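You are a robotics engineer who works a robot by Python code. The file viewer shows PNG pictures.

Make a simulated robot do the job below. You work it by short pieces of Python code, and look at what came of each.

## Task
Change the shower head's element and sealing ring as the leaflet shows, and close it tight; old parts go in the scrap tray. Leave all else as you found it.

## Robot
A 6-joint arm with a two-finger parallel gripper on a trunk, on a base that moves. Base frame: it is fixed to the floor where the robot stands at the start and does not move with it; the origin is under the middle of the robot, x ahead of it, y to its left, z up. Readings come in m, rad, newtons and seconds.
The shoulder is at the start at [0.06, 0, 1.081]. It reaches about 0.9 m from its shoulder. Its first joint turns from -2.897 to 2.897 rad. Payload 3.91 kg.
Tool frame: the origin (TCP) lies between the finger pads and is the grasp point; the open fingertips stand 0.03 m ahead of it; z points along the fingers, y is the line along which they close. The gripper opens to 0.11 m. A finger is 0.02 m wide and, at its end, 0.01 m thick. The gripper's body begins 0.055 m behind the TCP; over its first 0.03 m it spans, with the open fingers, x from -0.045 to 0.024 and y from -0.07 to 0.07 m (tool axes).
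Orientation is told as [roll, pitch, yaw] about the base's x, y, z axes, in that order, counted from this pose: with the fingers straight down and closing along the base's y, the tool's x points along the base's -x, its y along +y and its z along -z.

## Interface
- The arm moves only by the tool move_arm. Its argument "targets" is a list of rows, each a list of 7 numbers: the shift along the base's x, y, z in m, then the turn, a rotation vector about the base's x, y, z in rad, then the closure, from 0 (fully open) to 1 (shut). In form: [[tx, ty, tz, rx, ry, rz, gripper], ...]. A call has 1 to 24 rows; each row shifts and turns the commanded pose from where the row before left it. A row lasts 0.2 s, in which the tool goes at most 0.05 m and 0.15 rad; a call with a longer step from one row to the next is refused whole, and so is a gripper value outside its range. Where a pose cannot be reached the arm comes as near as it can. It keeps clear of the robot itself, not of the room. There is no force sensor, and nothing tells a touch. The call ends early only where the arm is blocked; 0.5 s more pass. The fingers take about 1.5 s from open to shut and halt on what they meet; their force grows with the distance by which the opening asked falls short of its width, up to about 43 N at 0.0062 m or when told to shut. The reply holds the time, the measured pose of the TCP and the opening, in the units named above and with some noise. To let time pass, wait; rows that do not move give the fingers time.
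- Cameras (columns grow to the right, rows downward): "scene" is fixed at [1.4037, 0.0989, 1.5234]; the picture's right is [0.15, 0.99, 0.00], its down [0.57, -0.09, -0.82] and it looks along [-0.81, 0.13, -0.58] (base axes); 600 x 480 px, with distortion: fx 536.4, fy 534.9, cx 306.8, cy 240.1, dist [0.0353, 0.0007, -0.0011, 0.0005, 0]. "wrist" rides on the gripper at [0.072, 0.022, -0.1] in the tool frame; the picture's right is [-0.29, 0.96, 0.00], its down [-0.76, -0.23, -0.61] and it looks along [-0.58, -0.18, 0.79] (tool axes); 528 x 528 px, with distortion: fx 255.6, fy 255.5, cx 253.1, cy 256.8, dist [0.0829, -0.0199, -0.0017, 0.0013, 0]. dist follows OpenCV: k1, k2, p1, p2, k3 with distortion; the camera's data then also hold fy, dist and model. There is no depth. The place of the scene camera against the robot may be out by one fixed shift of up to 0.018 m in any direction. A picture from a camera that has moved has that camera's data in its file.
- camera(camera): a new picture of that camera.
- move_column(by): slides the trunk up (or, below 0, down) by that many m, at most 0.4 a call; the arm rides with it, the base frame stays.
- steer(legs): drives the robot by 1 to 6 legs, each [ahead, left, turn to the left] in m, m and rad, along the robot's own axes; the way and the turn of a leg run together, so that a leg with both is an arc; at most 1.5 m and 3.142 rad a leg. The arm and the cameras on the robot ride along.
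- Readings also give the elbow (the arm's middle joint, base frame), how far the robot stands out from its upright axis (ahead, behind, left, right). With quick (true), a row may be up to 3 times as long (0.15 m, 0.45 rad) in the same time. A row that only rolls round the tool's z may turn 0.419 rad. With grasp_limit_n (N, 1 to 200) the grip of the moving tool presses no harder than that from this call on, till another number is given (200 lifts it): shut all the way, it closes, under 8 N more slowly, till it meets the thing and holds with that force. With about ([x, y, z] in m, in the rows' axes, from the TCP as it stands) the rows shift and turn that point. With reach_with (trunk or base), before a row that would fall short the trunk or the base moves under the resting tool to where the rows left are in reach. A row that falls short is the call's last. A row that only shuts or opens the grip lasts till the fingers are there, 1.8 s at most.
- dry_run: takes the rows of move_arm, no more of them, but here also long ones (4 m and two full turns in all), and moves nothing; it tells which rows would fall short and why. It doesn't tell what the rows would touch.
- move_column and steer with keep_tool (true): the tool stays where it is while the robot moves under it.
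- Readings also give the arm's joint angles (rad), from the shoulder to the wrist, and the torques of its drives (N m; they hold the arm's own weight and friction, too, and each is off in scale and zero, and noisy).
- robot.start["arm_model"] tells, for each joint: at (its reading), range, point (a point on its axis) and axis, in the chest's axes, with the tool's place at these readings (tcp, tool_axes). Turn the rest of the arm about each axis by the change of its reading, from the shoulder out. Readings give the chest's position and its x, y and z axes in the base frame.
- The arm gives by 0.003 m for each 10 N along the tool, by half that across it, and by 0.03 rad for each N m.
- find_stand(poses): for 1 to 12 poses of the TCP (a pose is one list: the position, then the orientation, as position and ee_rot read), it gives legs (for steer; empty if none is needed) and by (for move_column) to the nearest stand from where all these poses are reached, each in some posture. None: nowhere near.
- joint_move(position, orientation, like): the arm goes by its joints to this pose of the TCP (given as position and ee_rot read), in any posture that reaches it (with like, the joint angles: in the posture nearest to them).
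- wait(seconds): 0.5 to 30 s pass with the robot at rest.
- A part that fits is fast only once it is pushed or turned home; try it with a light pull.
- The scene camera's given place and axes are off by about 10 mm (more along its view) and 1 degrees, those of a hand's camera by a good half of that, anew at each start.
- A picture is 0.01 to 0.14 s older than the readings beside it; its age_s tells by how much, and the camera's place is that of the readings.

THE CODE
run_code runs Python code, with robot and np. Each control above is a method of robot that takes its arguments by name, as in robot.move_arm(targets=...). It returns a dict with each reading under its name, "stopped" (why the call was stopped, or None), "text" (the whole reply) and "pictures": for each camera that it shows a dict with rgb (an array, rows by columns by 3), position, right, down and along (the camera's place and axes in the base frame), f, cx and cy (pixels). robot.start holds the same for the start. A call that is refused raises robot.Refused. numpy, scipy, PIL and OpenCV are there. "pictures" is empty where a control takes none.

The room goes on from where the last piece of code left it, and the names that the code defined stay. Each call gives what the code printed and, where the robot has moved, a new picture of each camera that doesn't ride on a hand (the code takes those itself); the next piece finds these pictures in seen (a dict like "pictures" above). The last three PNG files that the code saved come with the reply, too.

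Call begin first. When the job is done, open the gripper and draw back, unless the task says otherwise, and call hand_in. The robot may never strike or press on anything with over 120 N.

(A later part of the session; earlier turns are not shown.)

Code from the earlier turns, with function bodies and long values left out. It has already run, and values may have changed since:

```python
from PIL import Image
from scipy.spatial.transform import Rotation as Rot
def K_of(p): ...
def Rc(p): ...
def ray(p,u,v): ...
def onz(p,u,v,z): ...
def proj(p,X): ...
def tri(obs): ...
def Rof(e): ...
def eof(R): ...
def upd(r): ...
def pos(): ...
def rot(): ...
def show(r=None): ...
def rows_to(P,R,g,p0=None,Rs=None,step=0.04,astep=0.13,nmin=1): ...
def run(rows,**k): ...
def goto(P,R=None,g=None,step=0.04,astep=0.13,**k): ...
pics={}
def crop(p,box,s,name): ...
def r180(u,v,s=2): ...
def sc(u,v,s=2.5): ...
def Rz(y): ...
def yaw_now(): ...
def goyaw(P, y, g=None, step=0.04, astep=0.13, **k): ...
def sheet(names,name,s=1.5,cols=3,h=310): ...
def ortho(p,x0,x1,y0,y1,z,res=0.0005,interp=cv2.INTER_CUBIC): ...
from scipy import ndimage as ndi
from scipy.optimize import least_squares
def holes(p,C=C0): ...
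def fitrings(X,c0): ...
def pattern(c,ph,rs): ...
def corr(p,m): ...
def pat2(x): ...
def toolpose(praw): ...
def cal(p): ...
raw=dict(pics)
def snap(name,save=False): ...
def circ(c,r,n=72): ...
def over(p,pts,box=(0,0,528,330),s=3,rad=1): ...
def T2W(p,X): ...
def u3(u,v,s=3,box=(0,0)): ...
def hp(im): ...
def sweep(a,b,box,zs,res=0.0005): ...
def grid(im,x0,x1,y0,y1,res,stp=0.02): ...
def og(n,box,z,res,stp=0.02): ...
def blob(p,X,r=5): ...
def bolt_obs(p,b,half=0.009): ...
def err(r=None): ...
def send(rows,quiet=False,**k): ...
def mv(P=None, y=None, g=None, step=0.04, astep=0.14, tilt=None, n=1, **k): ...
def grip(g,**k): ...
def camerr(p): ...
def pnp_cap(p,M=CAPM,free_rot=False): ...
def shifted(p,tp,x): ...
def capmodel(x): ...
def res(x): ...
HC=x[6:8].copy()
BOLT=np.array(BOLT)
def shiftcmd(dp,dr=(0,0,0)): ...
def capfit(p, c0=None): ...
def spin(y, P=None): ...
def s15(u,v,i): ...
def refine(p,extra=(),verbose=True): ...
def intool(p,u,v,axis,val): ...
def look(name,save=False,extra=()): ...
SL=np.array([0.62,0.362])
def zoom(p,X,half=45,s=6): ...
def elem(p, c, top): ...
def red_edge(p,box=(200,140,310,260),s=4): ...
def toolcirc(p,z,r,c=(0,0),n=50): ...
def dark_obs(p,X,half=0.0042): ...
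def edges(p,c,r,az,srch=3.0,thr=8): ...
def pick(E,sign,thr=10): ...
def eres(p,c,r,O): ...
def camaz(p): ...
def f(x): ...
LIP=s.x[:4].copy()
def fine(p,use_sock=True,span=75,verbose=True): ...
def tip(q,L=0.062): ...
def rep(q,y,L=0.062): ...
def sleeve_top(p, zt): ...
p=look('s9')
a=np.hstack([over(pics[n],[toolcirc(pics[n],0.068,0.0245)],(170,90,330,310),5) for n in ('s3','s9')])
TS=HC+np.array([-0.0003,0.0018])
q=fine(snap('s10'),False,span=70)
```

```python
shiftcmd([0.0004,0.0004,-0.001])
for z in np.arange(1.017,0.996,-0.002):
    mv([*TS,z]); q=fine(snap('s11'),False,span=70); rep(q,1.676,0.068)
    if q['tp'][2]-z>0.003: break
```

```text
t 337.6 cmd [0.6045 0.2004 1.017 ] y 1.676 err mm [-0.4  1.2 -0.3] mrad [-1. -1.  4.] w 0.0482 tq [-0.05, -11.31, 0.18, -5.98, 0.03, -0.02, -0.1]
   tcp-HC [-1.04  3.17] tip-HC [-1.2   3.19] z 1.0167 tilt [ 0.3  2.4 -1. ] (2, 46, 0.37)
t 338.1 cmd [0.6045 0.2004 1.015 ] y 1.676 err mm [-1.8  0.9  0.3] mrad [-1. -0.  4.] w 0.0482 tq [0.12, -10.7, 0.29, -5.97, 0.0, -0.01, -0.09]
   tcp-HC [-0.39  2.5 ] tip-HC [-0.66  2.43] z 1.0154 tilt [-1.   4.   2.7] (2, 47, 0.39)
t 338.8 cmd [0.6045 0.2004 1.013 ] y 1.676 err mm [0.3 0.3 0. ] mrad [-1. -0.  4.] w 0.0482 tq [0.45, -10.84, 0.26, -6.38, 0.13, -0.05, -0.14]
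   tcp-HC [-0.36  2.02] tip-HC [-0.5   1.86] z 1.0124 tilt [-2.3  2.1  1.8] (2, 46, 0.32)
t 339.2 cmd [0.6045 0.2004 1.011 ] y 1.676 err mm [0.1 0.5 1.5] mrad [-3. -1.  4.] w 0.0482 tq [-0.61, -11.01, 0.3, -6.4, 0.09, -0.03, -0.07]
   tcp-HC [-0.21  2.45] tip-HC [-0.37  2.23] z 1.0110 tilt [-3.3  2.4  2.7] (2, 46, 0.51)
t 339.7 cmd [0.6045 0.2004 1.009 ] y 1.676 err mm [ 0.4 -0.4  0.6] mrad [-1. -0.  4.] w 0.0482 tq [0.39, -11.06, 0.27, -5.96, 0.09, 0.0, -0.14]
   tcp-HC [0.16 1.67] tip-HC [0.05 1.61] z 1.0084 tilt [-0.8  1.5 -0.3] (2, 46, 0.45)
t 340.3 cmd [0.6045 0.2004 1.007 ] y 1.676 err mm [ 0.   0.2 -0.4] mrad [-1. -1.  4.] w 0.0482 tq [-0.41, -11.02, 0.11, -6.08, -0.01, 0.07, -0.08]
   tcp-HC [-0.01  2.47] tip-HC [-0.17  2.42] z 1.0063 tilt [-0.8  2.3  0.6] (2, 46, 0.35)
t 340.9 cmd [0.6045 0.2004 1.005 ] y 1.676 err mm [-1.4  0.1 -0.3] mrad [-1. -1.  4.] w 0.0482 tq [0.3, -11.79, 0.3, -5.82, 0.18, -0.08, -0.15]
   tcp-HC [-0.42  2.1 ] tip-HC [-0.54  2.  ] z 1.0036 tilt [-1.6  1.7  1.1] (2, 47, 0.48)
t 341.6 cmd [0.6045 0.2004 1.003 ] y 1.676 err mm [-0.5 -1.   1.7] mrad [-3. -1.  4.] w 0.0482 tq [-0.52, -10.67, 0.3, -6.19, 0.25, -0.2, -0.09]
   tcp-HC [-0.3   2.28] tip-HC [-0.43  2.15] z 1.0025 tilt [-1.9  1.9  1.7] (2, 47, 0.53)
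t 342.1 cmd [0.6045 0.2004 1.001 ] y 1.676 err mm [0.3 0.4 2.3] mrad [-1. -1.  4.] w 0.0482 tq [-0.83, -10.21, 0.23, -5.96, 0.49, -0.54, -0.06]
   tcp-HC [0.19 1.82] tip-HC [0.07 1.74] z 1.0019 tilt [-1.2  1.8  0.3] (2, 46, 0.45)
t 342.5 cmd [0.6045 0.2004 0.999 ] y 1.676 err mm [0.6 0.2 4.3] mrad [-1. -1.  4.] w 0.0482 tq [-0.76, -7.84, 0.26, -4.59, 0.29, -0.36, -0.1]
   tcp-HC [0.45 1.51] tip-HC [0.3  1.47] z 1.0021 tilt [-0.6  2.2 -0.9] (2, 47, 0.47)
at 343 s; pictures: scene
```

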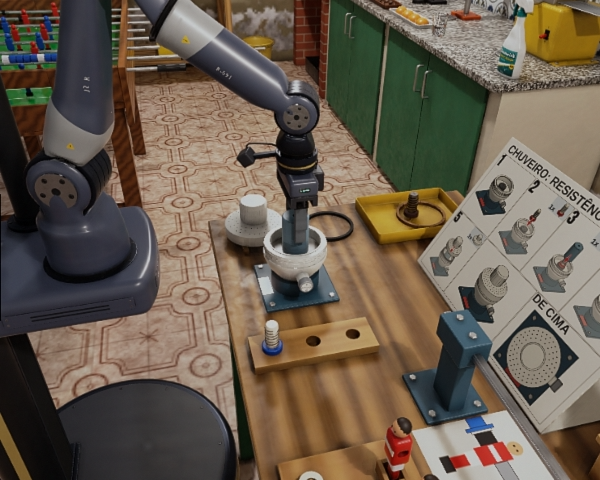

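```python
mv([*TS,0.995],step=0.002); robot.wait(seconds=0.5); q=fine(snap('s12'),False,span=70); rep(q,1.676,0.068)
mv([*TS,1.0012],step=0.003); grip(0.25); mv([*TS,1.07],step=0.015)
ob=[]
for i,y in enumerate([1.676,3.0,0.1]):
    mv([*HC,1.07],y); q=fine(snap('s13_%d'%i),False,span=60); pics['s13_%d'%i]=q
    X=q['tp']+q['tR']@(sleeve_top(q,q['tp'][2]-1.01)[0]/1000); print(X); ob.append((q,*proj(q,X)[0]))
print(tri(ob))
sheet(['s13_0','s13_1','s13_2'],'a',cols=2)
```

```text
t 343.1 cmd [0.6045 0.2004 0.995 ] y 1.676 err mm [0.5 0.2 8.3] mrad [-1. -1.  4.] w 0.0482 tq [-1.48, -4.26, 0.33, -3.32, 0.8, -1.16, -0.12]
   tcp-HC [0.43 1.54] tip-HC [0.29 1.48] z 1.0020 tilt [-0.9  2.1 -0.5] (2, 47, 0.48)
t 344.4 cmd [0.6045 0.2004 1.0012] y 1.676 err mm [0.6 0.2 2.1] mrad [-1. -1.  4.] w 0.0482 tq [-0.21, -10.18, 0.13, -6.24, 0.32, -0.87, -0.17]
t 345.2 cmd [0.6045 0.2004 1.0012] y 1.676 err mm [ 0.2  3.  -0.8] mrad [-3. -1.  4.] w 0.082 tq [0.17, -11.79, 0.25, -5.69, 0.04, 0.03, -0.13]
t 346.7 cmd [0.6045 0.2004 1.07  ] y 1.676 err mm [ 0.5  2.1 -2.7] mrad [-1. -1.  4.] w 0.082 tq [-0.28, -10.8, 0.34, -6.37, -0.01, -0.02, -0.09]
t 347.5 cmd [0.6048 0.1986 1.07  ] y 1.676 err mm [ 0.6  1.5 -0.7] mrad [-3. -1.  4.] w 0.082 tq [-0.34, -10.57, 0.28, -6.61, 0.01, -0.01, -0.08]
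[0.6051 0.1988 1.01  ]
t 350.0 cmd [0.6048 0.1986 1.07  ] y 3.000 err mm [ 0.3 -0.   0.4] mrad [-3.  9.  7.] w 0.082 tq [0.25, -9.96, 0.33, -6.84, 0.03, -0.04, -0.09]
[0.6046 0.1986 1.01  ]
t 354.7 cmd [0.6048 0.1986 1.07  ] y 0.100 err mm [0.7 0.4 0.1] mrad [ 0. -1.  2.] w 0.082 tq [0.57, -10.09, 0.27, -7.0, -0.02, 0.08, -0.15]
[0.6053 0.1984 1.01  ]
(array([0.605 , 0.1985, 1.0108]), [4.359972979810533e-05, 3.7729857392536564e-05, 3.479717211459401e-05])
at 355 s; pictures: scene, a.png
```

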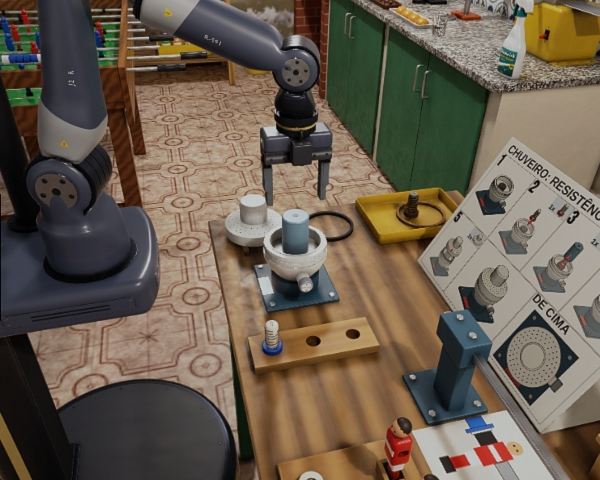

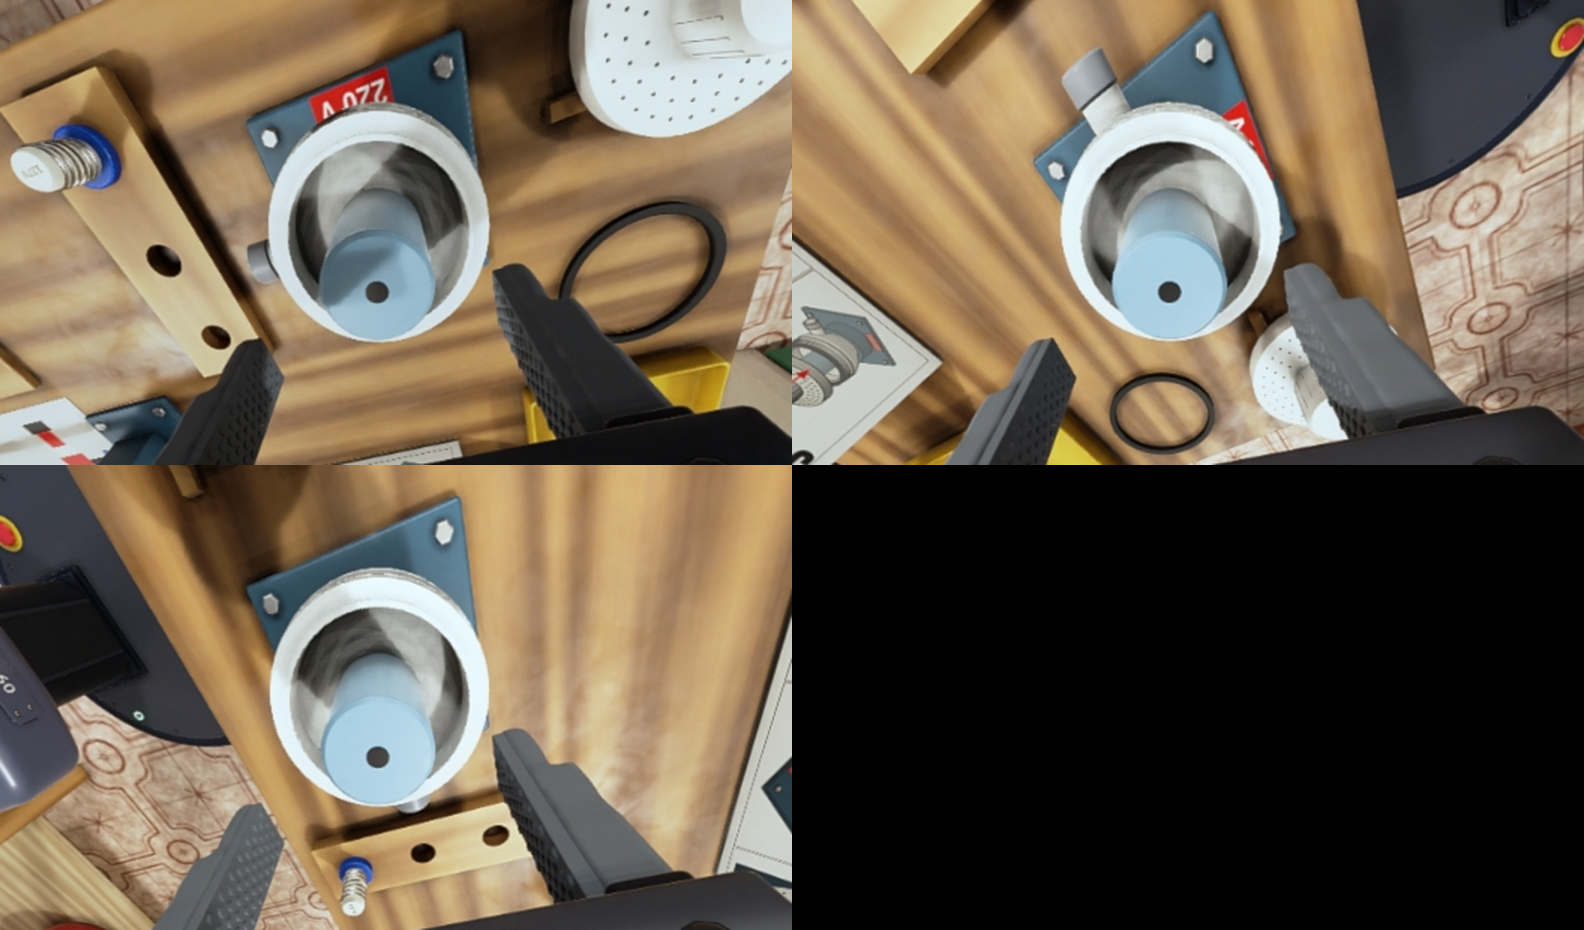

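```python
ob=[]
for i in range(4):
    q=pics['m%d'%i]; X=q['tp']+q['tR']@(sleeve_top(q,q['tp'][2]-1.01)[0]/1000); ob.append((q,*proj(q,X)[0]))
print('sleeve top before',tri(ob)[0])
shiftcmd([0.0004,0.0008,-0.0005])
YR=1.676; UR=np.array([np.cos(YR-np.pi/2),np.sin(YR-np.pi/2)])
RC=np.array([0.4145,0.3005]); PR=RC+0.0535*UR
mv([*HC,1.08],0.8,g=0.8); mv([*PR,1.07],YR); mv([*PR,0.94],step=0.03); p=look('w0')
def ringfit(p,c0,z,ro=0.0575,ri=0.0505,freez=False,span=None,sign=+1):
    # outer silhouette of the black ring (top edge, where the side is hidden) and inner top edge (where the inner side is hidden)
    c=np.r_[c0,z]
    for it in range(3):
        az=np.radians(np.arange(0,360,4)); d=p['position'][:2]-c[:2]
        facing=np.cos(az)*d[0]+np.sin(az)*d[1]
        Eo=pick(edges(p,c,ro,az[facing<ro-0.003],srch=5 if it==0 else 2.5),+1,25)
        Ei=pick(edges(p,c,ri,az[facing>ri+0.003],srch=5 if it==0 else 2.5),-1,25)
        def f(x):
            cc=np.r_[x[:2],x[2] if freez else z]
            return np.r_[eres(p,cc,ro,Eo),eres(p,cc,ri,Ei),(x[2]-z)*10]/0.3
        s=least_squares(f,c,x_scale=.001,loss='cauchy'); c=s.x
    return c,len(Eo),len(Ei),np.median(abs(s.fun))
print(ringfit(p,RC,0.857),ringfit(p,RC,0.857,freez=True))
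c=ringfit(p,RC,0.857)[0]
Image.fromarray(over(p,[circ(c,0.0575),circ(c,0.0505)],rad=1)).save('a.png')
```

```text
sleeve top before [0.6048 0.1986 1.0099]
t 356.0 cmd [0.6048 0.1986 1.08  ] y 0.800 err mm [ 1. -0.  1.] mrad [ 1. -3. 11.] w 0.0218 tq [0.46, -9.66, 0.3, -6.96, -0.02, 0.1, -0.06]
t 358.1 cmd [0.4677 0.3061 1.07  ] y 1.676 err mm [3.4 0.3 2.2] mrad [6. 1. 4.] w 0.0218 tq [-0.11, -15.04, 0.28, -6.92, -0.05, -0.04, -0.07]
t 360.1 cmd [0.4677 0.3061 0.94  ] y 1.676 err mm [-2.3  0.3 -1.1] mrad [6. 3. 1.] w 0.0218 tq [0.51, -16.72, 0.26, -5.56, 0.05, 0.05, -0.16]
   true-cmd [-3.2  0.9 -0.7  6.1  3.2  1.5] tp [0.4646 0.3071 0.9393]
Traceback (most recent call last):
  File "code81", line 20, in ringfit
    s=least_squares(f,c,x_scale=.001,loss='cauchy'); c=s.x
  File "code81", line 19, in f
    return np.r_[eres(p,cc,ro,Eo),eres(p,cc,ri,Ei),(x[2]-z)*10]/0.3
                                  ~~~~^^^^^^^^^^^^
  File "code70", line 31, in eres
    return ((proj(p,P)-O[:,1:3])*O[:,3:5]).sum(1)
             ~~~~^^^^^
  File "code2", line 14, in proj
    uv,_=cv2.projectPoints(Y,np.zeros(3),np.zeros(3),K_of(p),np.array(p['dist'],float)); return uv[:,0]
                                                                                                ~~^^^^^
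TypeError: 'NoneType' object is not subscriptable
at 360 s; pictures: scene
```

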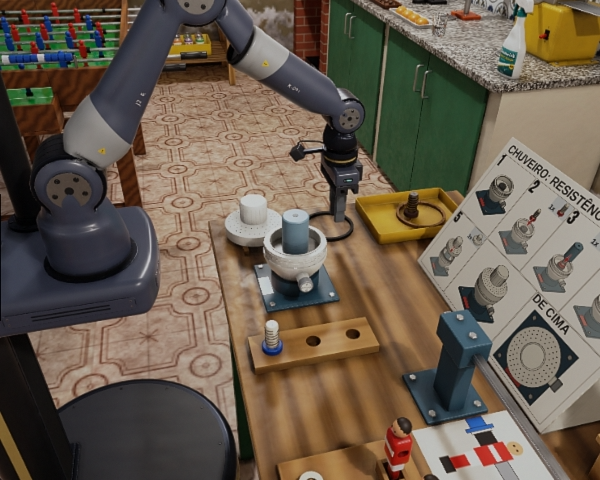

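```python
ob=[]
for i in range(3):
    q=refine(cal(raw['s13_%d'%i]),verbose=False); X=q['tp']+q['tR']@(sleeve_top(q,q['tp'][2]-1.01)[0]/1000); ob.append((q,*proj(q,X)[0]))
print('sleeve top now (bolts only)',tri(ob)[0])
_eres=eres
def eres(p,c,r,O): return _eres(p,c,r,O) if len(O) else np.zeros(0)
p=pics['w0']
print(ringfit(p,RC,0.857),ringfit(p,RC,0.857,freez=True))
c=ringfit(p,RC,0.857)[0]
Image.fromarray(over(p,[circ(c,0.0575),circ(c,0.0505),circ(c-[0,0,.007],0.0505)],box=(200,20,480,290),s=5,rad=1)).save('a.png')
```

```text
sleeve top now (bolts only) [0.6048 0.1988 1.0092]
(array([0.4115, 0.3013, 0.857 ]), 15, 3, np.float64(0.40571614456501903)) (array([0.412 , 0.3006, 0.8582]), 17, 3, np.float64(0.2630728591238812))
at 360 s; pictures: a.png
```

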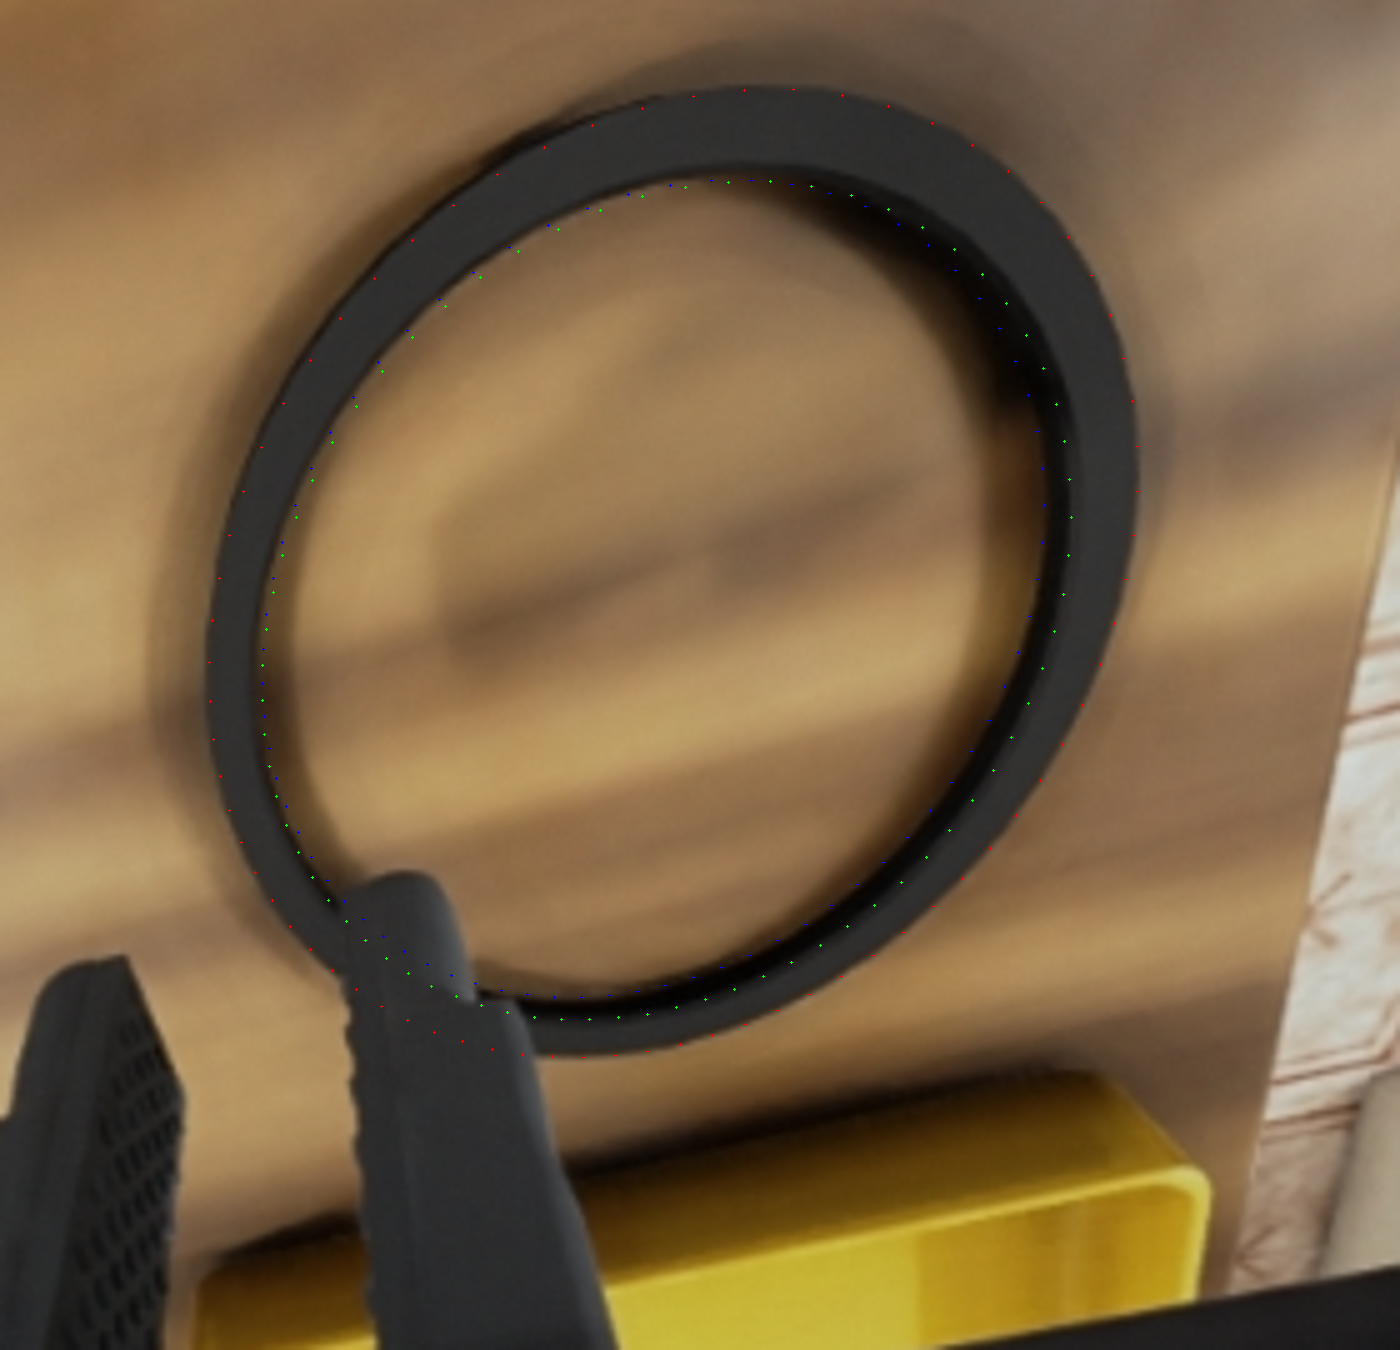

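```python
def ringfit(p,c0,z,ro=0.058,ri=0.0513,freez=False,tilt=False,mask=None):
    x=np.r_[c0,z,0,0]
    def pts(x,r,az,dz=0):
        R=Rot.from_rotvec([x[3],x[4],0]).as_matrix()
        return x[:3]+np.c_[r*np.cos(az),r*np.sin(az),np.full(len(az),dz)]@R.T
    for it in range(3):
        az=np.radians(np.arange(0,360,3)); d=p['position'][:2]-x[:2]
        facing=np.cos(az)*d[0]+np.sin(az)*d[1]
        ok=np.linalg.norm((pts(x,ro,az)-p['tp'])[:,:2],axis=1)>0.03
        if mask is not None: ok&=mask(pts(x,ro,az))
        Eo=pick(edges(p,x[:3],ro,az[ok&(facing<ro-0.003)],srch=5 if it==0 else 3),+1,9)
        def f(x):
            o=((proj(p,pts(x,ro,Eo[:,0]))-Eo[:,1:3])*Eo[:,3:5]).sum(1)/0.3
            return np.r_[o,(x[2]-z)*(10 if freez else 1e5),x[3:]*(10 if tilt else 1e5)]
        s=least_squares(f,x,x_scale=[.001]*3+[.01]*2,loss='soft_l1'); x=s.x
    return x,len(Eo),round(float(np.median(abs(s.fun))),2)
print(ringfit(p,[0.412,0.301],0.857,freez=True))
for n in ('r2','r3'): print(ringfit(pics[n],[0.413,0.301],0.857,freez=True))
RC=np.array([0.4125,0.3008]); PR=RC+0.054*UR
shiftcmd([-0.001,0.0005,0],[0.004,0.002,0.002])
mv([*PR,0.905],step=0.012); p=look('w1'); x,n,e=ringfit(p,RC,0.857,freez=True); print(x,n,e,'in tool',(p['tR'].T@(x[:3]-p['tp'])*1000).round(1))
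```

```text
(array([ 0.4114,  0.3015,  0.856 , -0.    ,  0.    ]), 62, 0.24)
(array([ 0.4139,  0.3001,  0.8559, -0.    , -0.    ]), 76, 0.19)
(array([ 0.4154,  0.3004,  0.8563,  0.    , -0.    ]), 96, 0.22)
t 361.1 cmd [0.4662 0.3065 0.905 ] y 1.678 err mm [ 1.1 -0.9  1.1] mrad [ 2.  0. -1.] w 0.0218 tq [0.31, -16.94, 0.22, -5.61, -0.01, 0.1, -0.1]
   true-cmd [ 0.3  0.1 -1.3  1.9  1.6  1.2] tp [0.4665 0.3066 0.9037]
[0.4122 0.3014 0.8551 0.     0.    ] 62 0.19 in tool [-0.7 54.5 48.6]
at 361 s; pictures: scene
```

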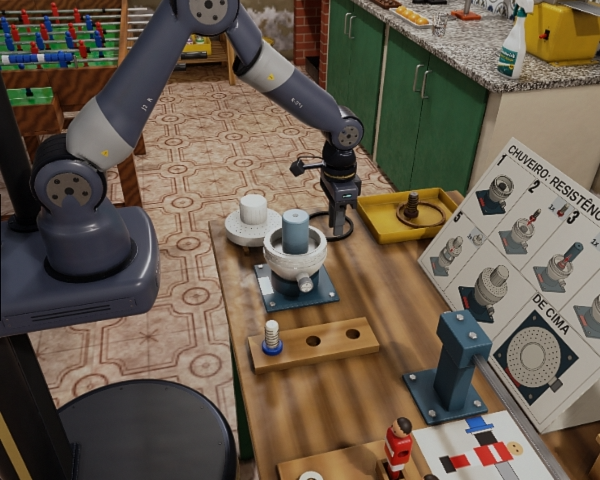

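```python
def intool_ring(p,tilt=False,zt=0.026):
    c=p['tp']+p['tR']@np.array([0,0.054,zt]); x,n,e=ringfit(p,c[:2],c[2],freez=True,tilt=tilt)
    return (p['tR'].T@(x[:3]-p['tp'])*1000).round(1),(x[3:]*1000).round(0),n,e
print('old',intool_ring(pics['n7']),intool_ring(pics['n5']))
mv([*PR,0.888],step=0.006); p=snap('w2'); print(intool_ring(p,zt=0.032))
for z in (0.885,0.883,0.8815):
    mv([*PR,z]); p=snap('w3'); r_=intool_ring(p,zt=z-0.856); print(r_)
    if r_[0][2]<26.5: break
Image.fromarray(p['rgb'][:330]).resize((1584,990),Image.BICUBIC).save('a.png')
```

```text
old (array([-3.1, 50.2, 26.9]), array([ 0., -0.]), 16, 0.18) (array([33.4, 44.4, -3.9]), array([ 0., -0.]), 7, 0.74)
t 362.2 cmd [0.4662 0.3065 0.888 ] y 1.678 err mm [ 2.  -1.9  0.6] mrad [ 2.  0. -1.] w 0.0218 tq [0.5, -17.56, 0.17, -5.08, 0.04, -0.05, -0.14]
(array([-0.3, 54.7, 31.3]), array([0., 0.]), 61, 0.2)
t 362.6 cmd [0.4662 0.3065 0.885 ] y 1.678 err mm [ 0.7 -0.3  1.2] mrad [-0. -0. -1.] w 0.0218 tq [-0.25, -17.1, 0.3, -5.49, -0.01, -0.02, -0.07]
(array([-0.7, 54.2, 28.5]), array([0., 0.]), 61, 0.25)
t 363.2 cmd [0.4662 0.3065 0.883 ] y 1.678 err mm [ 1.1 -1.5  0.2] mrad [-0. -0. -1.] w 0.0218 tq [0.26, -17.15, 0.24, -4.94, 0.04, -0.05, -0.14]
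(array([-1.2, 54.3, 25.5]), array([-0.,  0.]), 61, 0.25)
at 363 s; pictures: scene, a.png
```

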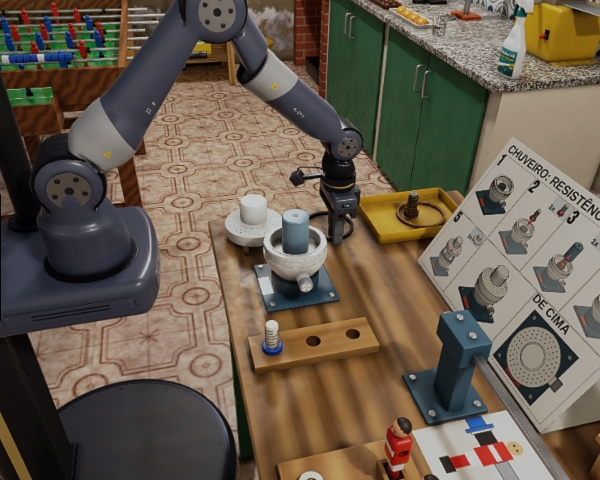

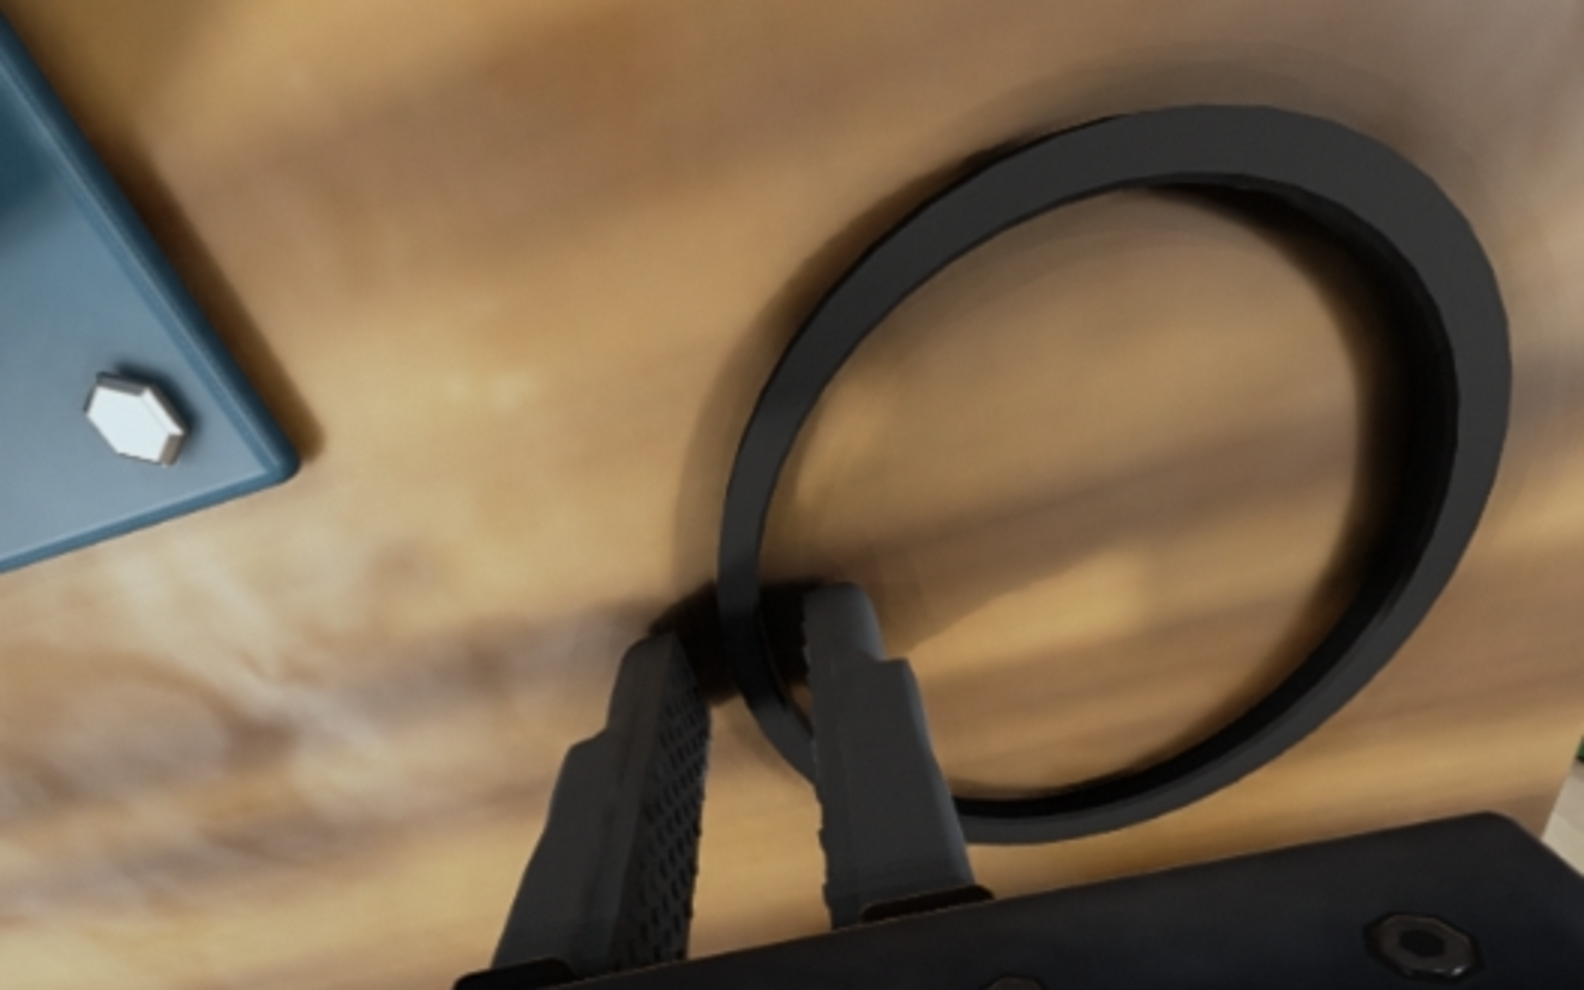

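```python
grip(1.0); p=snap('w4'); print(intool_ring(p),intool_ring(p,True))
mv([*PR,0.90],step=0.005); mv([*PR,0.96],step=0.02); p=snap('w5'); print(intool_ring(p),intool_ring(p,True))
mv([*PR,1.075],step=0.03); p=snap('w6'); print(intool_ring(p),intool_ring(p,True))
sheet(['w4','w5'],'a',cols=2)
```

```text
t 364.0 cmd [0.4662 0.3065 0.883 ] y 1.678 err mm [ 1.4 -0.4  0.4] mrad [-0. -0. -1.] w 0.0067 tq [0.07, -17.06, 0.19, -5.01, 0.05, 0.04, -0.12]
(array([-1. , 54.4, 26. ]), array([-0.,  0.]), 65, 0.23) (array([-0.9, 54.2, 25.9]), array([-1.,  2.]), 65, 0.19)
t 365.3 cmd [0.4662 0.3065 0.9   ] y 1.678 err mm [-0.7 -1.1  1.7] mrad [-0. -0. -1.] w 0.0063 tq [-0.16, -16.87, 0.27, -5.37, 0.03, 0.04, -0.11]
t 366.6 cmd [0.4662 0.3065 0.96  ] y 1.678 err mm [-1.7 -1.6 -0.3] mrad [-0. -0. -1.] w 0.0063 tq [-0.23, -15.91, 0.21, -6.36, 0.04, 0.11, -0.08]
(array([-1. , 54.2, 26. ]), array([0., 0.]), 68, 0.27) (array([-1. , 54.2, 26. ]), array([-0.,  1.]), 68, 0.24)
t 368.1 cmd [0.4662 0.3065 1.075 ] y 1.678 err mm [ 0.9  1.1 -0.5] mrad [-0. -0. -1.] w 0.0063 tq [0.02, -14.63, 0.23, -6.95, 0.05, -0.04, -0.12]
(array([-1. , 54.3, 26.1]), array([-0., -0.]), 67, 0.34) (array([-1. , 54.2, 25.9]), array([-2.,  1.]), 67, 0.38)
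at 368 s; pictures: scene, a.png
```

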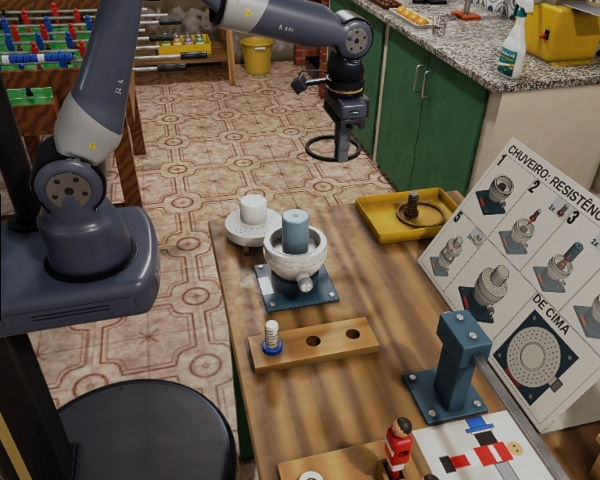

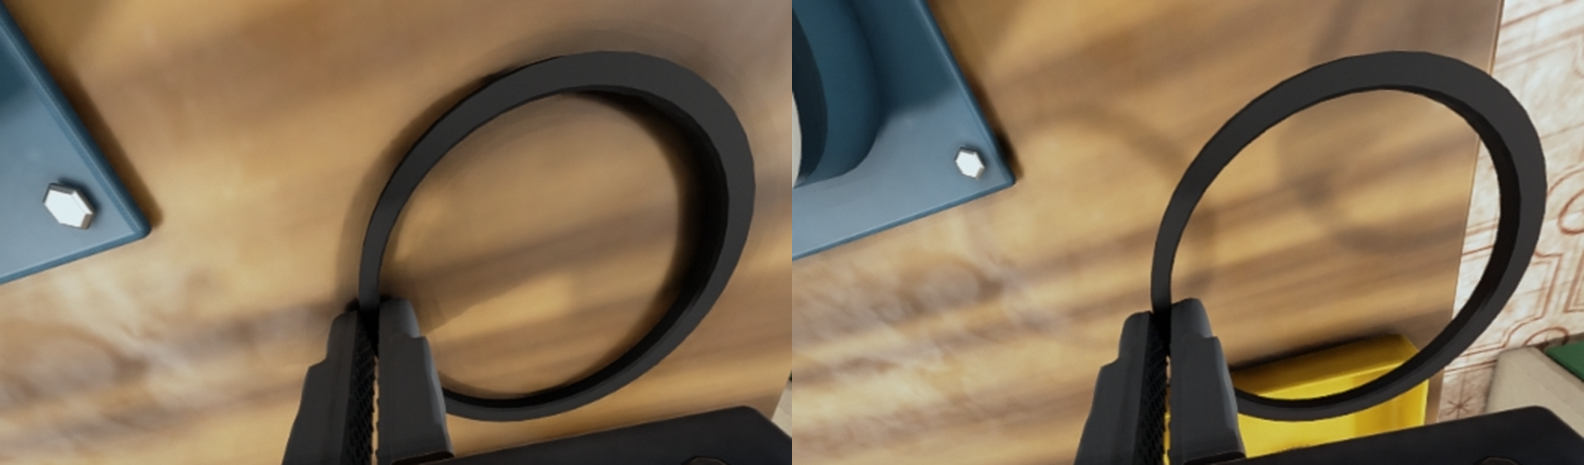

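```python
RIN=np.array([-0.001,0.0542,0.026])
PH=np.r_[HC,0.9635]-Rz(YR)@RIN; print(PH)
mv([*PH[:2],1.075],YR,step=0.025); mv([*PH[:2],1.045],step=0.01)
DOT=np.array([0.6049,0.1986,1.010])
def dot_obs(p,half=0.009):
    res=0.0001; X0=DOT
    im=ortho(p,X0[0]-half,X0[0]+half,X0[1]-half,X0[1]+half,X0[2],res).astype(float)
    k=im[...,2]-im[...,0]; c=k[80:100,80:100].mean(); o=np.median(np.r_[k[0],k[-1],k[:,0],k[:,-1]]); m=k<(c+o)/2; lab,_=ndi.label(m); m=lab==lab[90,90]
    d=2*np.sqrt(m.sum()/np.pi)*0.1
    if not 8<d<10.5: return None
    v,u=ndi.center_of_mass(m); return proj(p,[X0[0]-half+u*res,X0[1]+half-v*res,X0[2]])[0]
def fine2(p,a0=-110,a1=110):
    q=p
    for it in range(2):
        az=camaz(q)+np.radians(np.arange(a0,a1+1,3))
        pts=[(b,bolt_obs(q,b)) for b in BOLT]+[(DOT,dot_obs(q))]
        pts=[(X,u) for X,u in pts if u is not None]
        E=pick(edges(q,LIP[:3],LIP[3],az,srch=2.5),+1,15)
        def f(d):
            w=shifted(p,p['tp'],d); o=[eres(w,LIP[:3],LIP[3],E)/0.4,d/np.array([.001]*3+[.0015]*3)]
            if pts: o.append((proj(w,[X for X,_ in pts])-np.array([u for _,u in pts])).ravel()/0.25)
            return np.concatenate(o)
        s=least_squares(f,np.zeros(6),x_scale=.001,loss='cauchy'); d=s.x
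        q=shifted(p,p['tp'],d); q['tp']=p['tp']+d[:3]; q['tR']=Rot.from_rotvec(d[3:]).as_matrix()@p['tR']
    q['fit']=(len(pts),len(E),round(float(np.median(abs(s.fun))),2))
    return q
def rrep(q):
    c=q['tp']+q['tR']@RIN; print('   ring-HC',((c[:2]-HC)*1000).round(2),'top z %.4f'%c[2],'tilt',(Rot.from_matrix(q['tR']@Rz(YR).T).as_rotvec()*1000).round(1),q['fit']); return c
q=fine2(snap('w7')); rrep(q)
mv([*PH[:2],1.005],step=0.008); q=fine2(snap('w8')); rrep(q)
Image.fromarray(over(q,[circ(LIP[:3],LIP[3]),circ([*HC,0.9565],0.0575),DOT[None],BOLT],rad=2)).save('a.png')
```

```text
[0.6588 0.2033 0.9895]
t 370.5 cmd [0.6588 0.2033 1.075 ] y 1.676 err mm [0.7 0.9 0.3] mrad [0. 0. 1.] w 0.0063 tq [-0.38, -10.53, 0.34, -7.23, -0.03, 0.06, -0.07]
t 371.9 cmd [0.6588 0.2033 1.045 ] y 1.676 err mm [-0.2  0.  -0.6] mrad [0. 0. 1.] w 0.0063 tq [-0.1, -11.08, 0.31, -6.79, 0.01, 0.05, -0.07]
   ring-HC [-0.52  0.  ] top z 1.0178 tilt [-2.8 -0.5  2.1] (2, 41, 0.52)
t 373.5 cmd [0.6588 0.2033 1.005 ] y 1.676 err mm [-0.5 -0.5 -0.4] mrad [0. 0. 1.] w 0.0063 tq [0.0, -11.81, 0.22, -5.93, 0.05, 0.0, -0.11]
   ring-HC [ 0.4  -0.95] top z 0.9779 tilt [-0.7 -1.6  2.6] (2, 52, 0.37)
at 374 s; pictures: scene, a.png
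```

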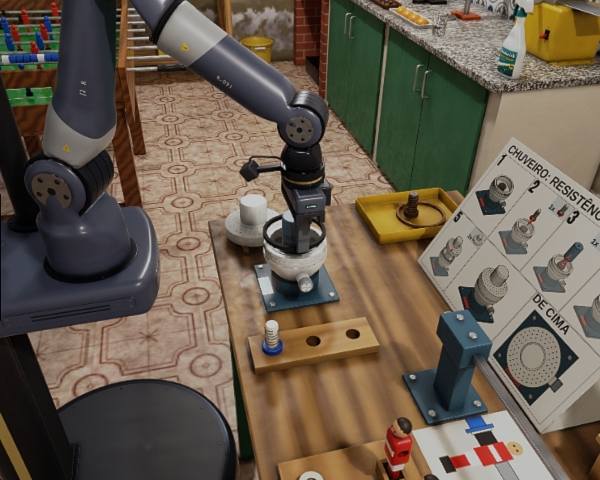

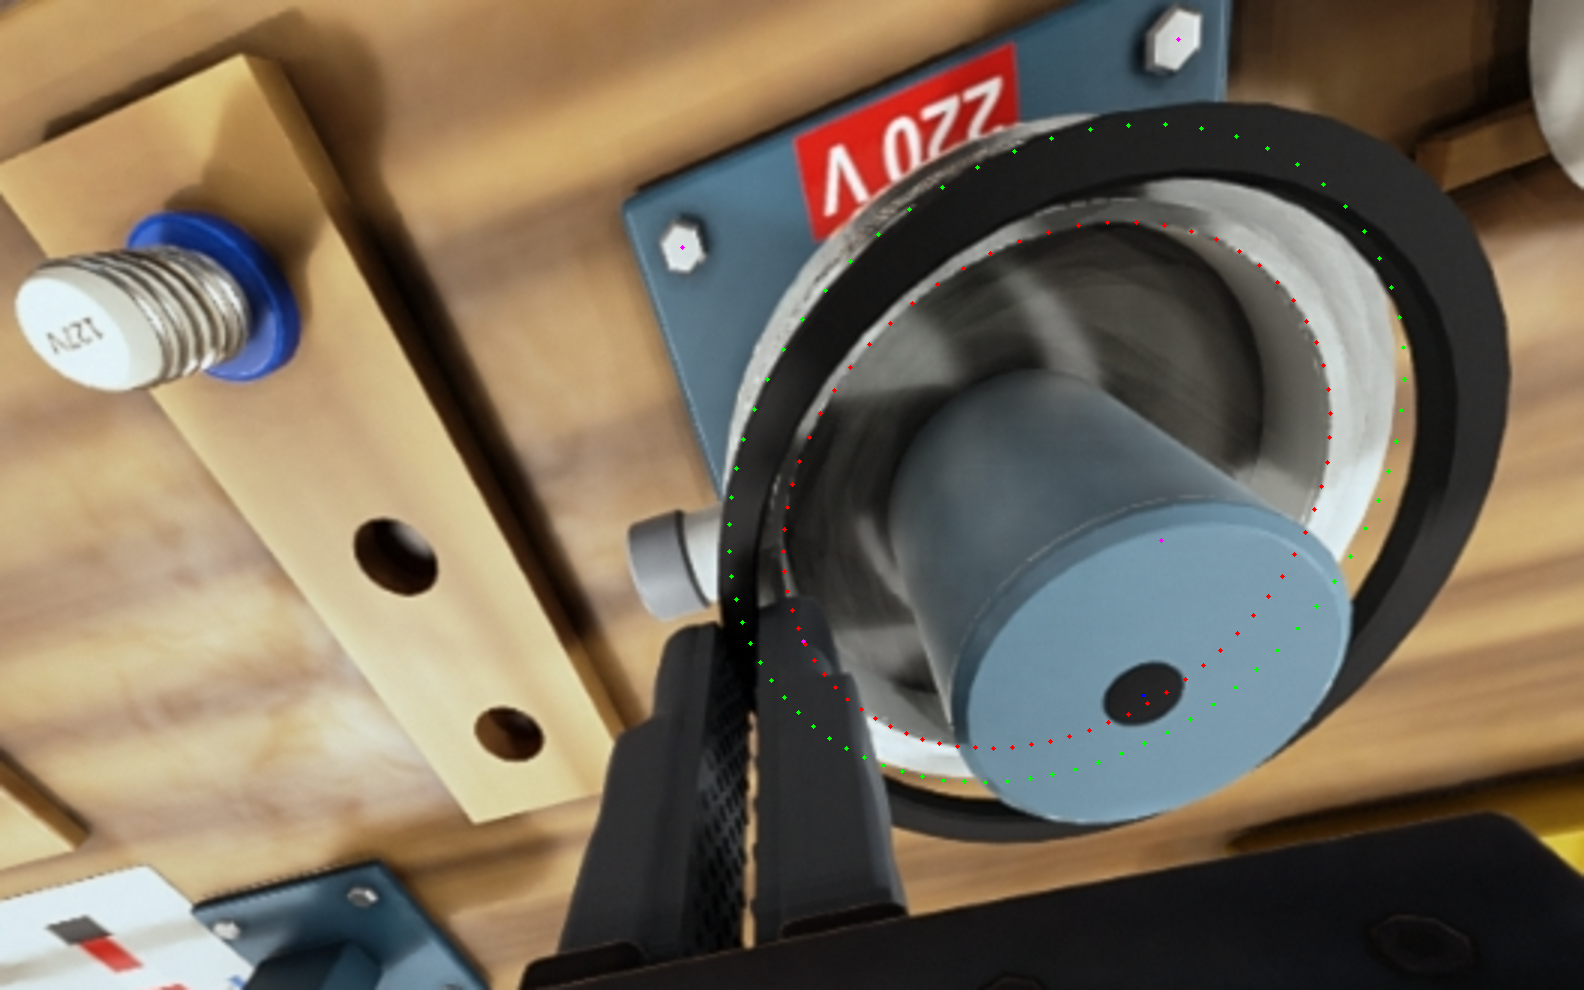

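```python
shiftcmd([0,-0.0005,-0.0005])
for z in (0.998,0.9945,0.9925,0.9905,0.9888,0.987):
    mv([*PH[:2],z],step=0.004); q=fine2(snap('w9')); c=rrep(q)
    if q['tp'][2]-z>0.002: break
    if z>0.992: shiftcmd(np.r_[(c[:2]-HC)*0.5,0])
Image.fromarray(over(q,[circ(LIP[:3],LIP[3]),circ([*HC,0.9635],0.058),DOT[None],BOLT],rad=2)).save('a.png')
```

```text
t 374.3 cmd [0.6588 0.2033 0.998 ] y 1.676 err mm [ 1.  -1.5  0.3] mrad [0. 0. 1.] w 0.0063 tq [-0.31, -12.3, 0.22, -5.71, -0.04, -0.01, -0.06]
   ring-HC [ 1.75 -0.88] top z 0.9718 tilt [ 0.8 -1.3  1.2] (2, 36, 0.5)
t 375.0 cmd [0.6588 0.2033 0.9945] y 1.676 err mm [ 1.  -0.9  0.4] mrad [-1. -1.  3.] w 0.0063 tq [0.64, -11.44, 0.2, -6.1, 0.11, -0.06, -0.15]
   ring-HC [ 0.38 -0.46] top z 0.9686 tilt [ 0.8 -0.5  1.5] (2, 22, 0.33)
t 375.6 cmd [0.6588 0.2033 0.9925] y 1.676 err mm [1.2 0.8 1.2] mrad [1. 1. 2.] w 0.0063 tq [-0.25, -11.89, 0.22, -5.97, 0.03, 0.11, -0.09]
   ring-HC [0.91 0.2 ] top z 0.9656 tilt [-1.2  0.4  2.9] (2, 21, 0.38)
t 376.1 cmd [0.6588 0.2033 0.9905] y 1.676 err mm [-0.6 -0.1 -0.3] mrad [-2. -0.  4.] w 0.0063 tq [0.34, -12.01, 0.33, -5.73, 0.08, 0.02, -0.16]
   ring-HC [-0.53 -0.04] top z 0.9630 tilt [-1.2  0.3  2. ] (2, 23, 0.3)
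t 376.5 cmd [0.6588 0.2033 0.9888] y 1.676 err mm [-0.7  0.3  0.9] mrad [-0.  0.  0.] w 0.0063 tq [-0.26, -11.92, 0.25, -6.12, 0.01, 0.01, -0.08]
   ring-HC [-0.63  0.38] top z 0.9626 tilt [-1.   0.7  2.1] (2, 28, 0.32)
t 376.9 cmd [0.6588 0.2033 0.987 ] y 1.676 err mm [0.1 1.4 0.8] mrad [-0.  0.  0.] w 0.0063 tq [-0.48, -10.15, 0.15, -5.26, 0.02, -0.15, -0.05]
   ring-HC [-0.71  0.76] top z 0.9615 tilt [-1.3 -0.5  1.6] (2, 25, 0.43)
at 377 s; pictures: scene, a.png
```

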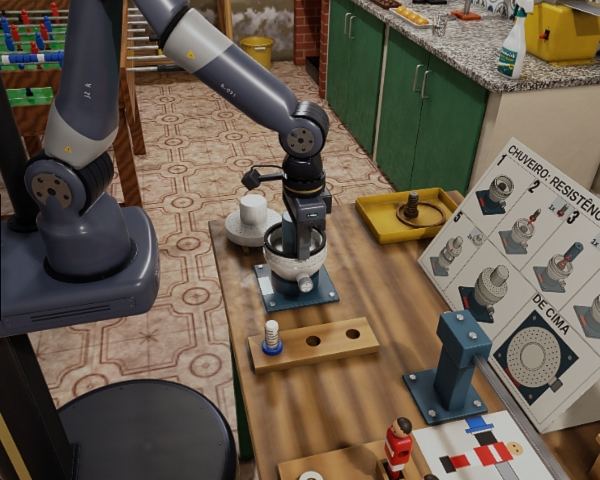

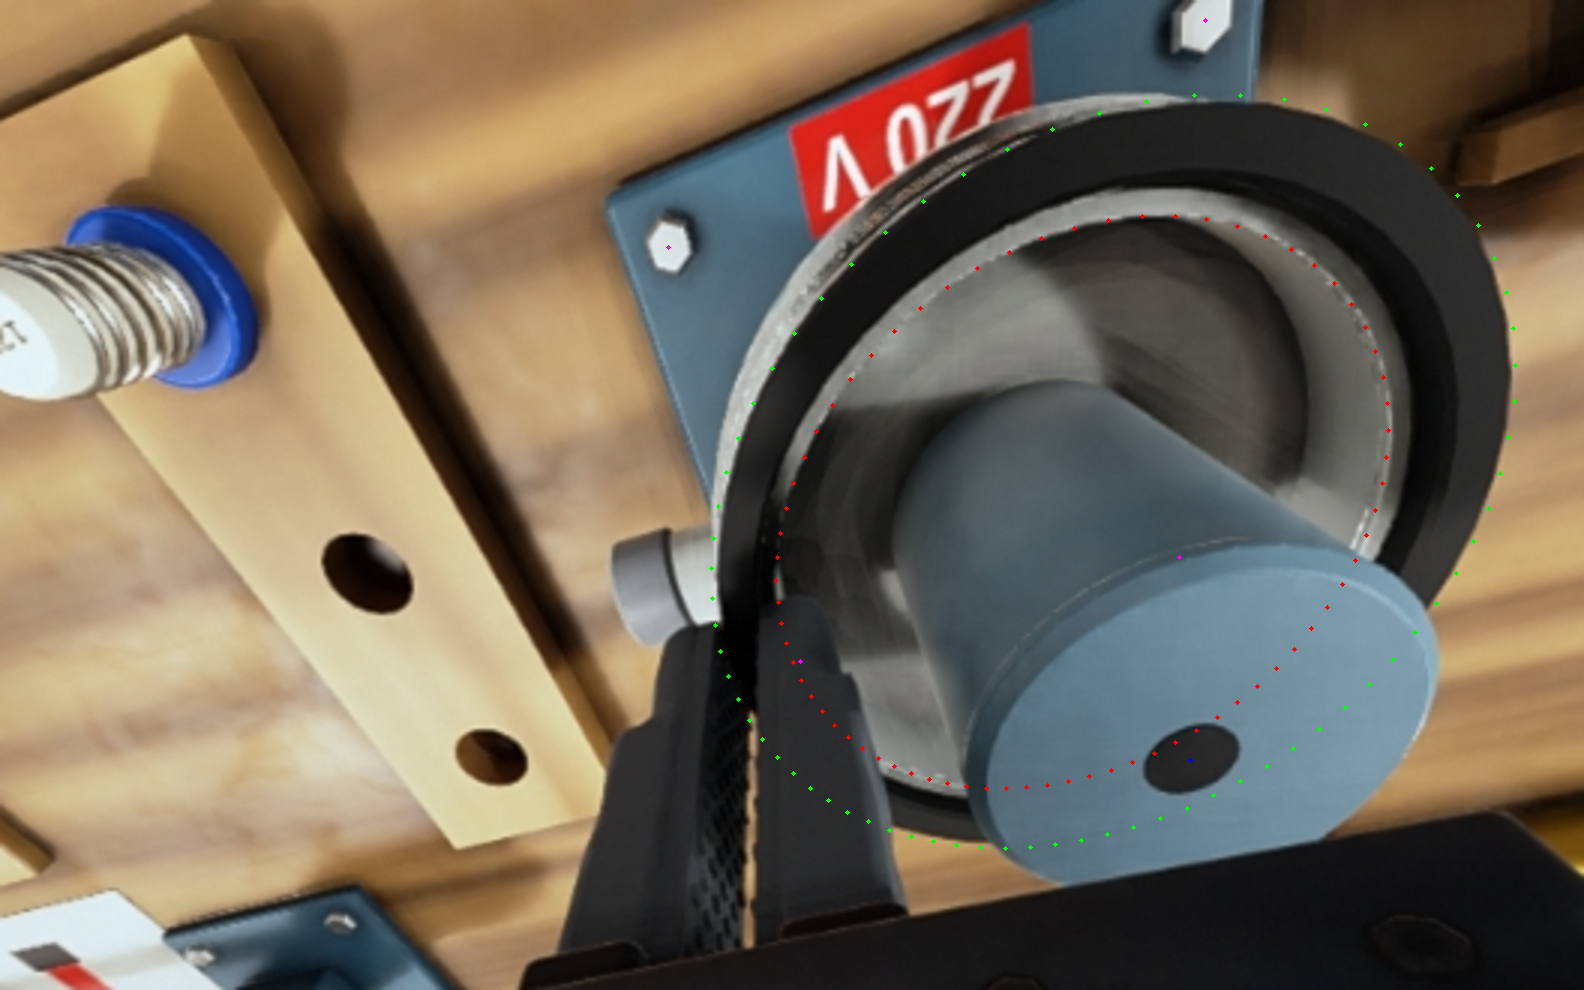

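```python
mv([*PH[:2],0.9852]); q=fine2(snap('w10')); c=rrep(q); print(intool_ring(q,True))
mv([*PH[:2],0.9872]); grip(0.85); q=fine2(snap('w11')); rrep(q)
mv([*PH[:2],1.0],step=0.004); mv([*PH[:2],1.07],step=0.015)
mv([*HC,1.07],g=0.0)
for i,y in enumerate([1.0,2.2,3.4,-0.2]):
    mv([*HC,1.07],y); p=look('x%d'%i)
b=(HC[0]-.075,HC[0]+.075,HC[1]-.075,HC[1]+.075)
Image.fromarray(np.vstack([np.hstack([og(c+'%d'%i,b,0.9635,0.000375,0.02) for i in range(4)]) for c in 'mx'])).save('a.png')
```

```text
t 377.3 cmd [0.6588 0.2033 0.9852] y 1.676 err mm [0.1 1.4 2.6] mrad [-0.  0.  0.] w 0.0063 tq [0.01, -8.34, 0.2, -3.59, 0.19, -0.07, -0.16]
   ring-HC [-0.7   0.75] top z 0.9615 tilt [-1.3 -0.6  1.7] (2, 27, 0.48)
(array([-2.7, 59.7, 32.5]), array([-2., 35.]), 12, 0.65)
t 377.7 cmd [0.6588 0.2033 0.9872] y 1.676 err mm [0.1 1.4 0.6] mrad [-0.  0.  0.] w 0.0063 tq [-0.25, -10.48, 0.24, -4.32, 0.04, 0.27, -0.07]
t 378.4 cmd [0.6588 0.2033 0.9872] y 1.676 err mm [-1.5  0.3 -0.6] mrad [-0.  1.  4.] w 0.0163 tq [-0.15, -12.56, 0.22, -5.88, 0.04, 0.07, -0.09]
   ring-HC [-1.39 -0.36] top z 0.9595 tilt [-1.9 -1.4  0.9] (2, 24, 0.45)
t 379.5 cmd [0.6588 0.2033 1.    ] y 1.676 err mm [-0.7  0.1 -0.4] mrad [ 1. -2. -0.] w 0.0163 tq [0.22, -11.86, 0.25, -6.02, 0.03, 0.08, -0.13]
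t 381.0 cmd [0.6588 0.2033 1.07  ] y 1.676 err mm [-0.1  1.  -0.6] mrad [0. 0. 4.] w 0.0163 tq [-0.29, -11.28, 0.23, -6.57, 0.04, -0.04, -0.06]
t 382.3 cmd [0.6048 0.1986 1.07  ] y 1.676 err mm [-1.5  0.3 -0.5] mrad [0. 0. 4.] w 0.11 tq [0.41, -9.82, 0.26, -6.93, 0.08, 0.05, -0.15]
t 383.6 cmd [0.6048 0.1986 1.07  ] y 1.000 err mm [-1.8  0.4 -0.1] mrad [-3. -1. -1.] w 0.11 tq [-0.09, -9.86, 0.1, -6.98, 0.05, 0.01, -0.17]
   true-cmd [-2.6 -0.9 -0.4 -3.  -2.3 -2.2] tp [0.6022 0.1978 1.0696]
t 386.0 cmd [0.6048 0.1986 1.07  ] y 2.200 err mm [-1.6 -1.   0.5] mrad [ 0. -0.  3.] w 0.11 tq [0.68, -10.7, 0.28, -6.47, -0.04, 0.1, -0.13]
   true-cmd [-2.1 -0.6 -0.9  1.5  0.5  1.5] tp [0.6027 0.198  1.0691]
t 388.2 cmd [0.6048 0.1986 1.07  ] y 3.400 err mm [-0.8  1.2  0.8] mrad [-5. -2.  0.] w 0.11 tq [0.45, -9.82, 0.31, -6.95, 0.0, 0.03, -0.06]
   true-cmd [-1.2  1.1  1.5 -4.7 -2.5  1.2] tp [0.6036 0.1997 1.0715]
t 394.5 cmd [0.6048 0.1986 1.07  ] y -0.200 err mm [-0.7 -1.4  1.4] mrad [-0.  4.  2.] w 0.11 tq [-0.35, -9.8, 0.25, -7.02, 0.02, -0.09, -0.09]
   true-cmd [-2.2 -2.   0.5 -0.2  3.4  2.6] tp [0.6026 0.1966 1.0705]
at 395 s; pictures: scene, a.png
```

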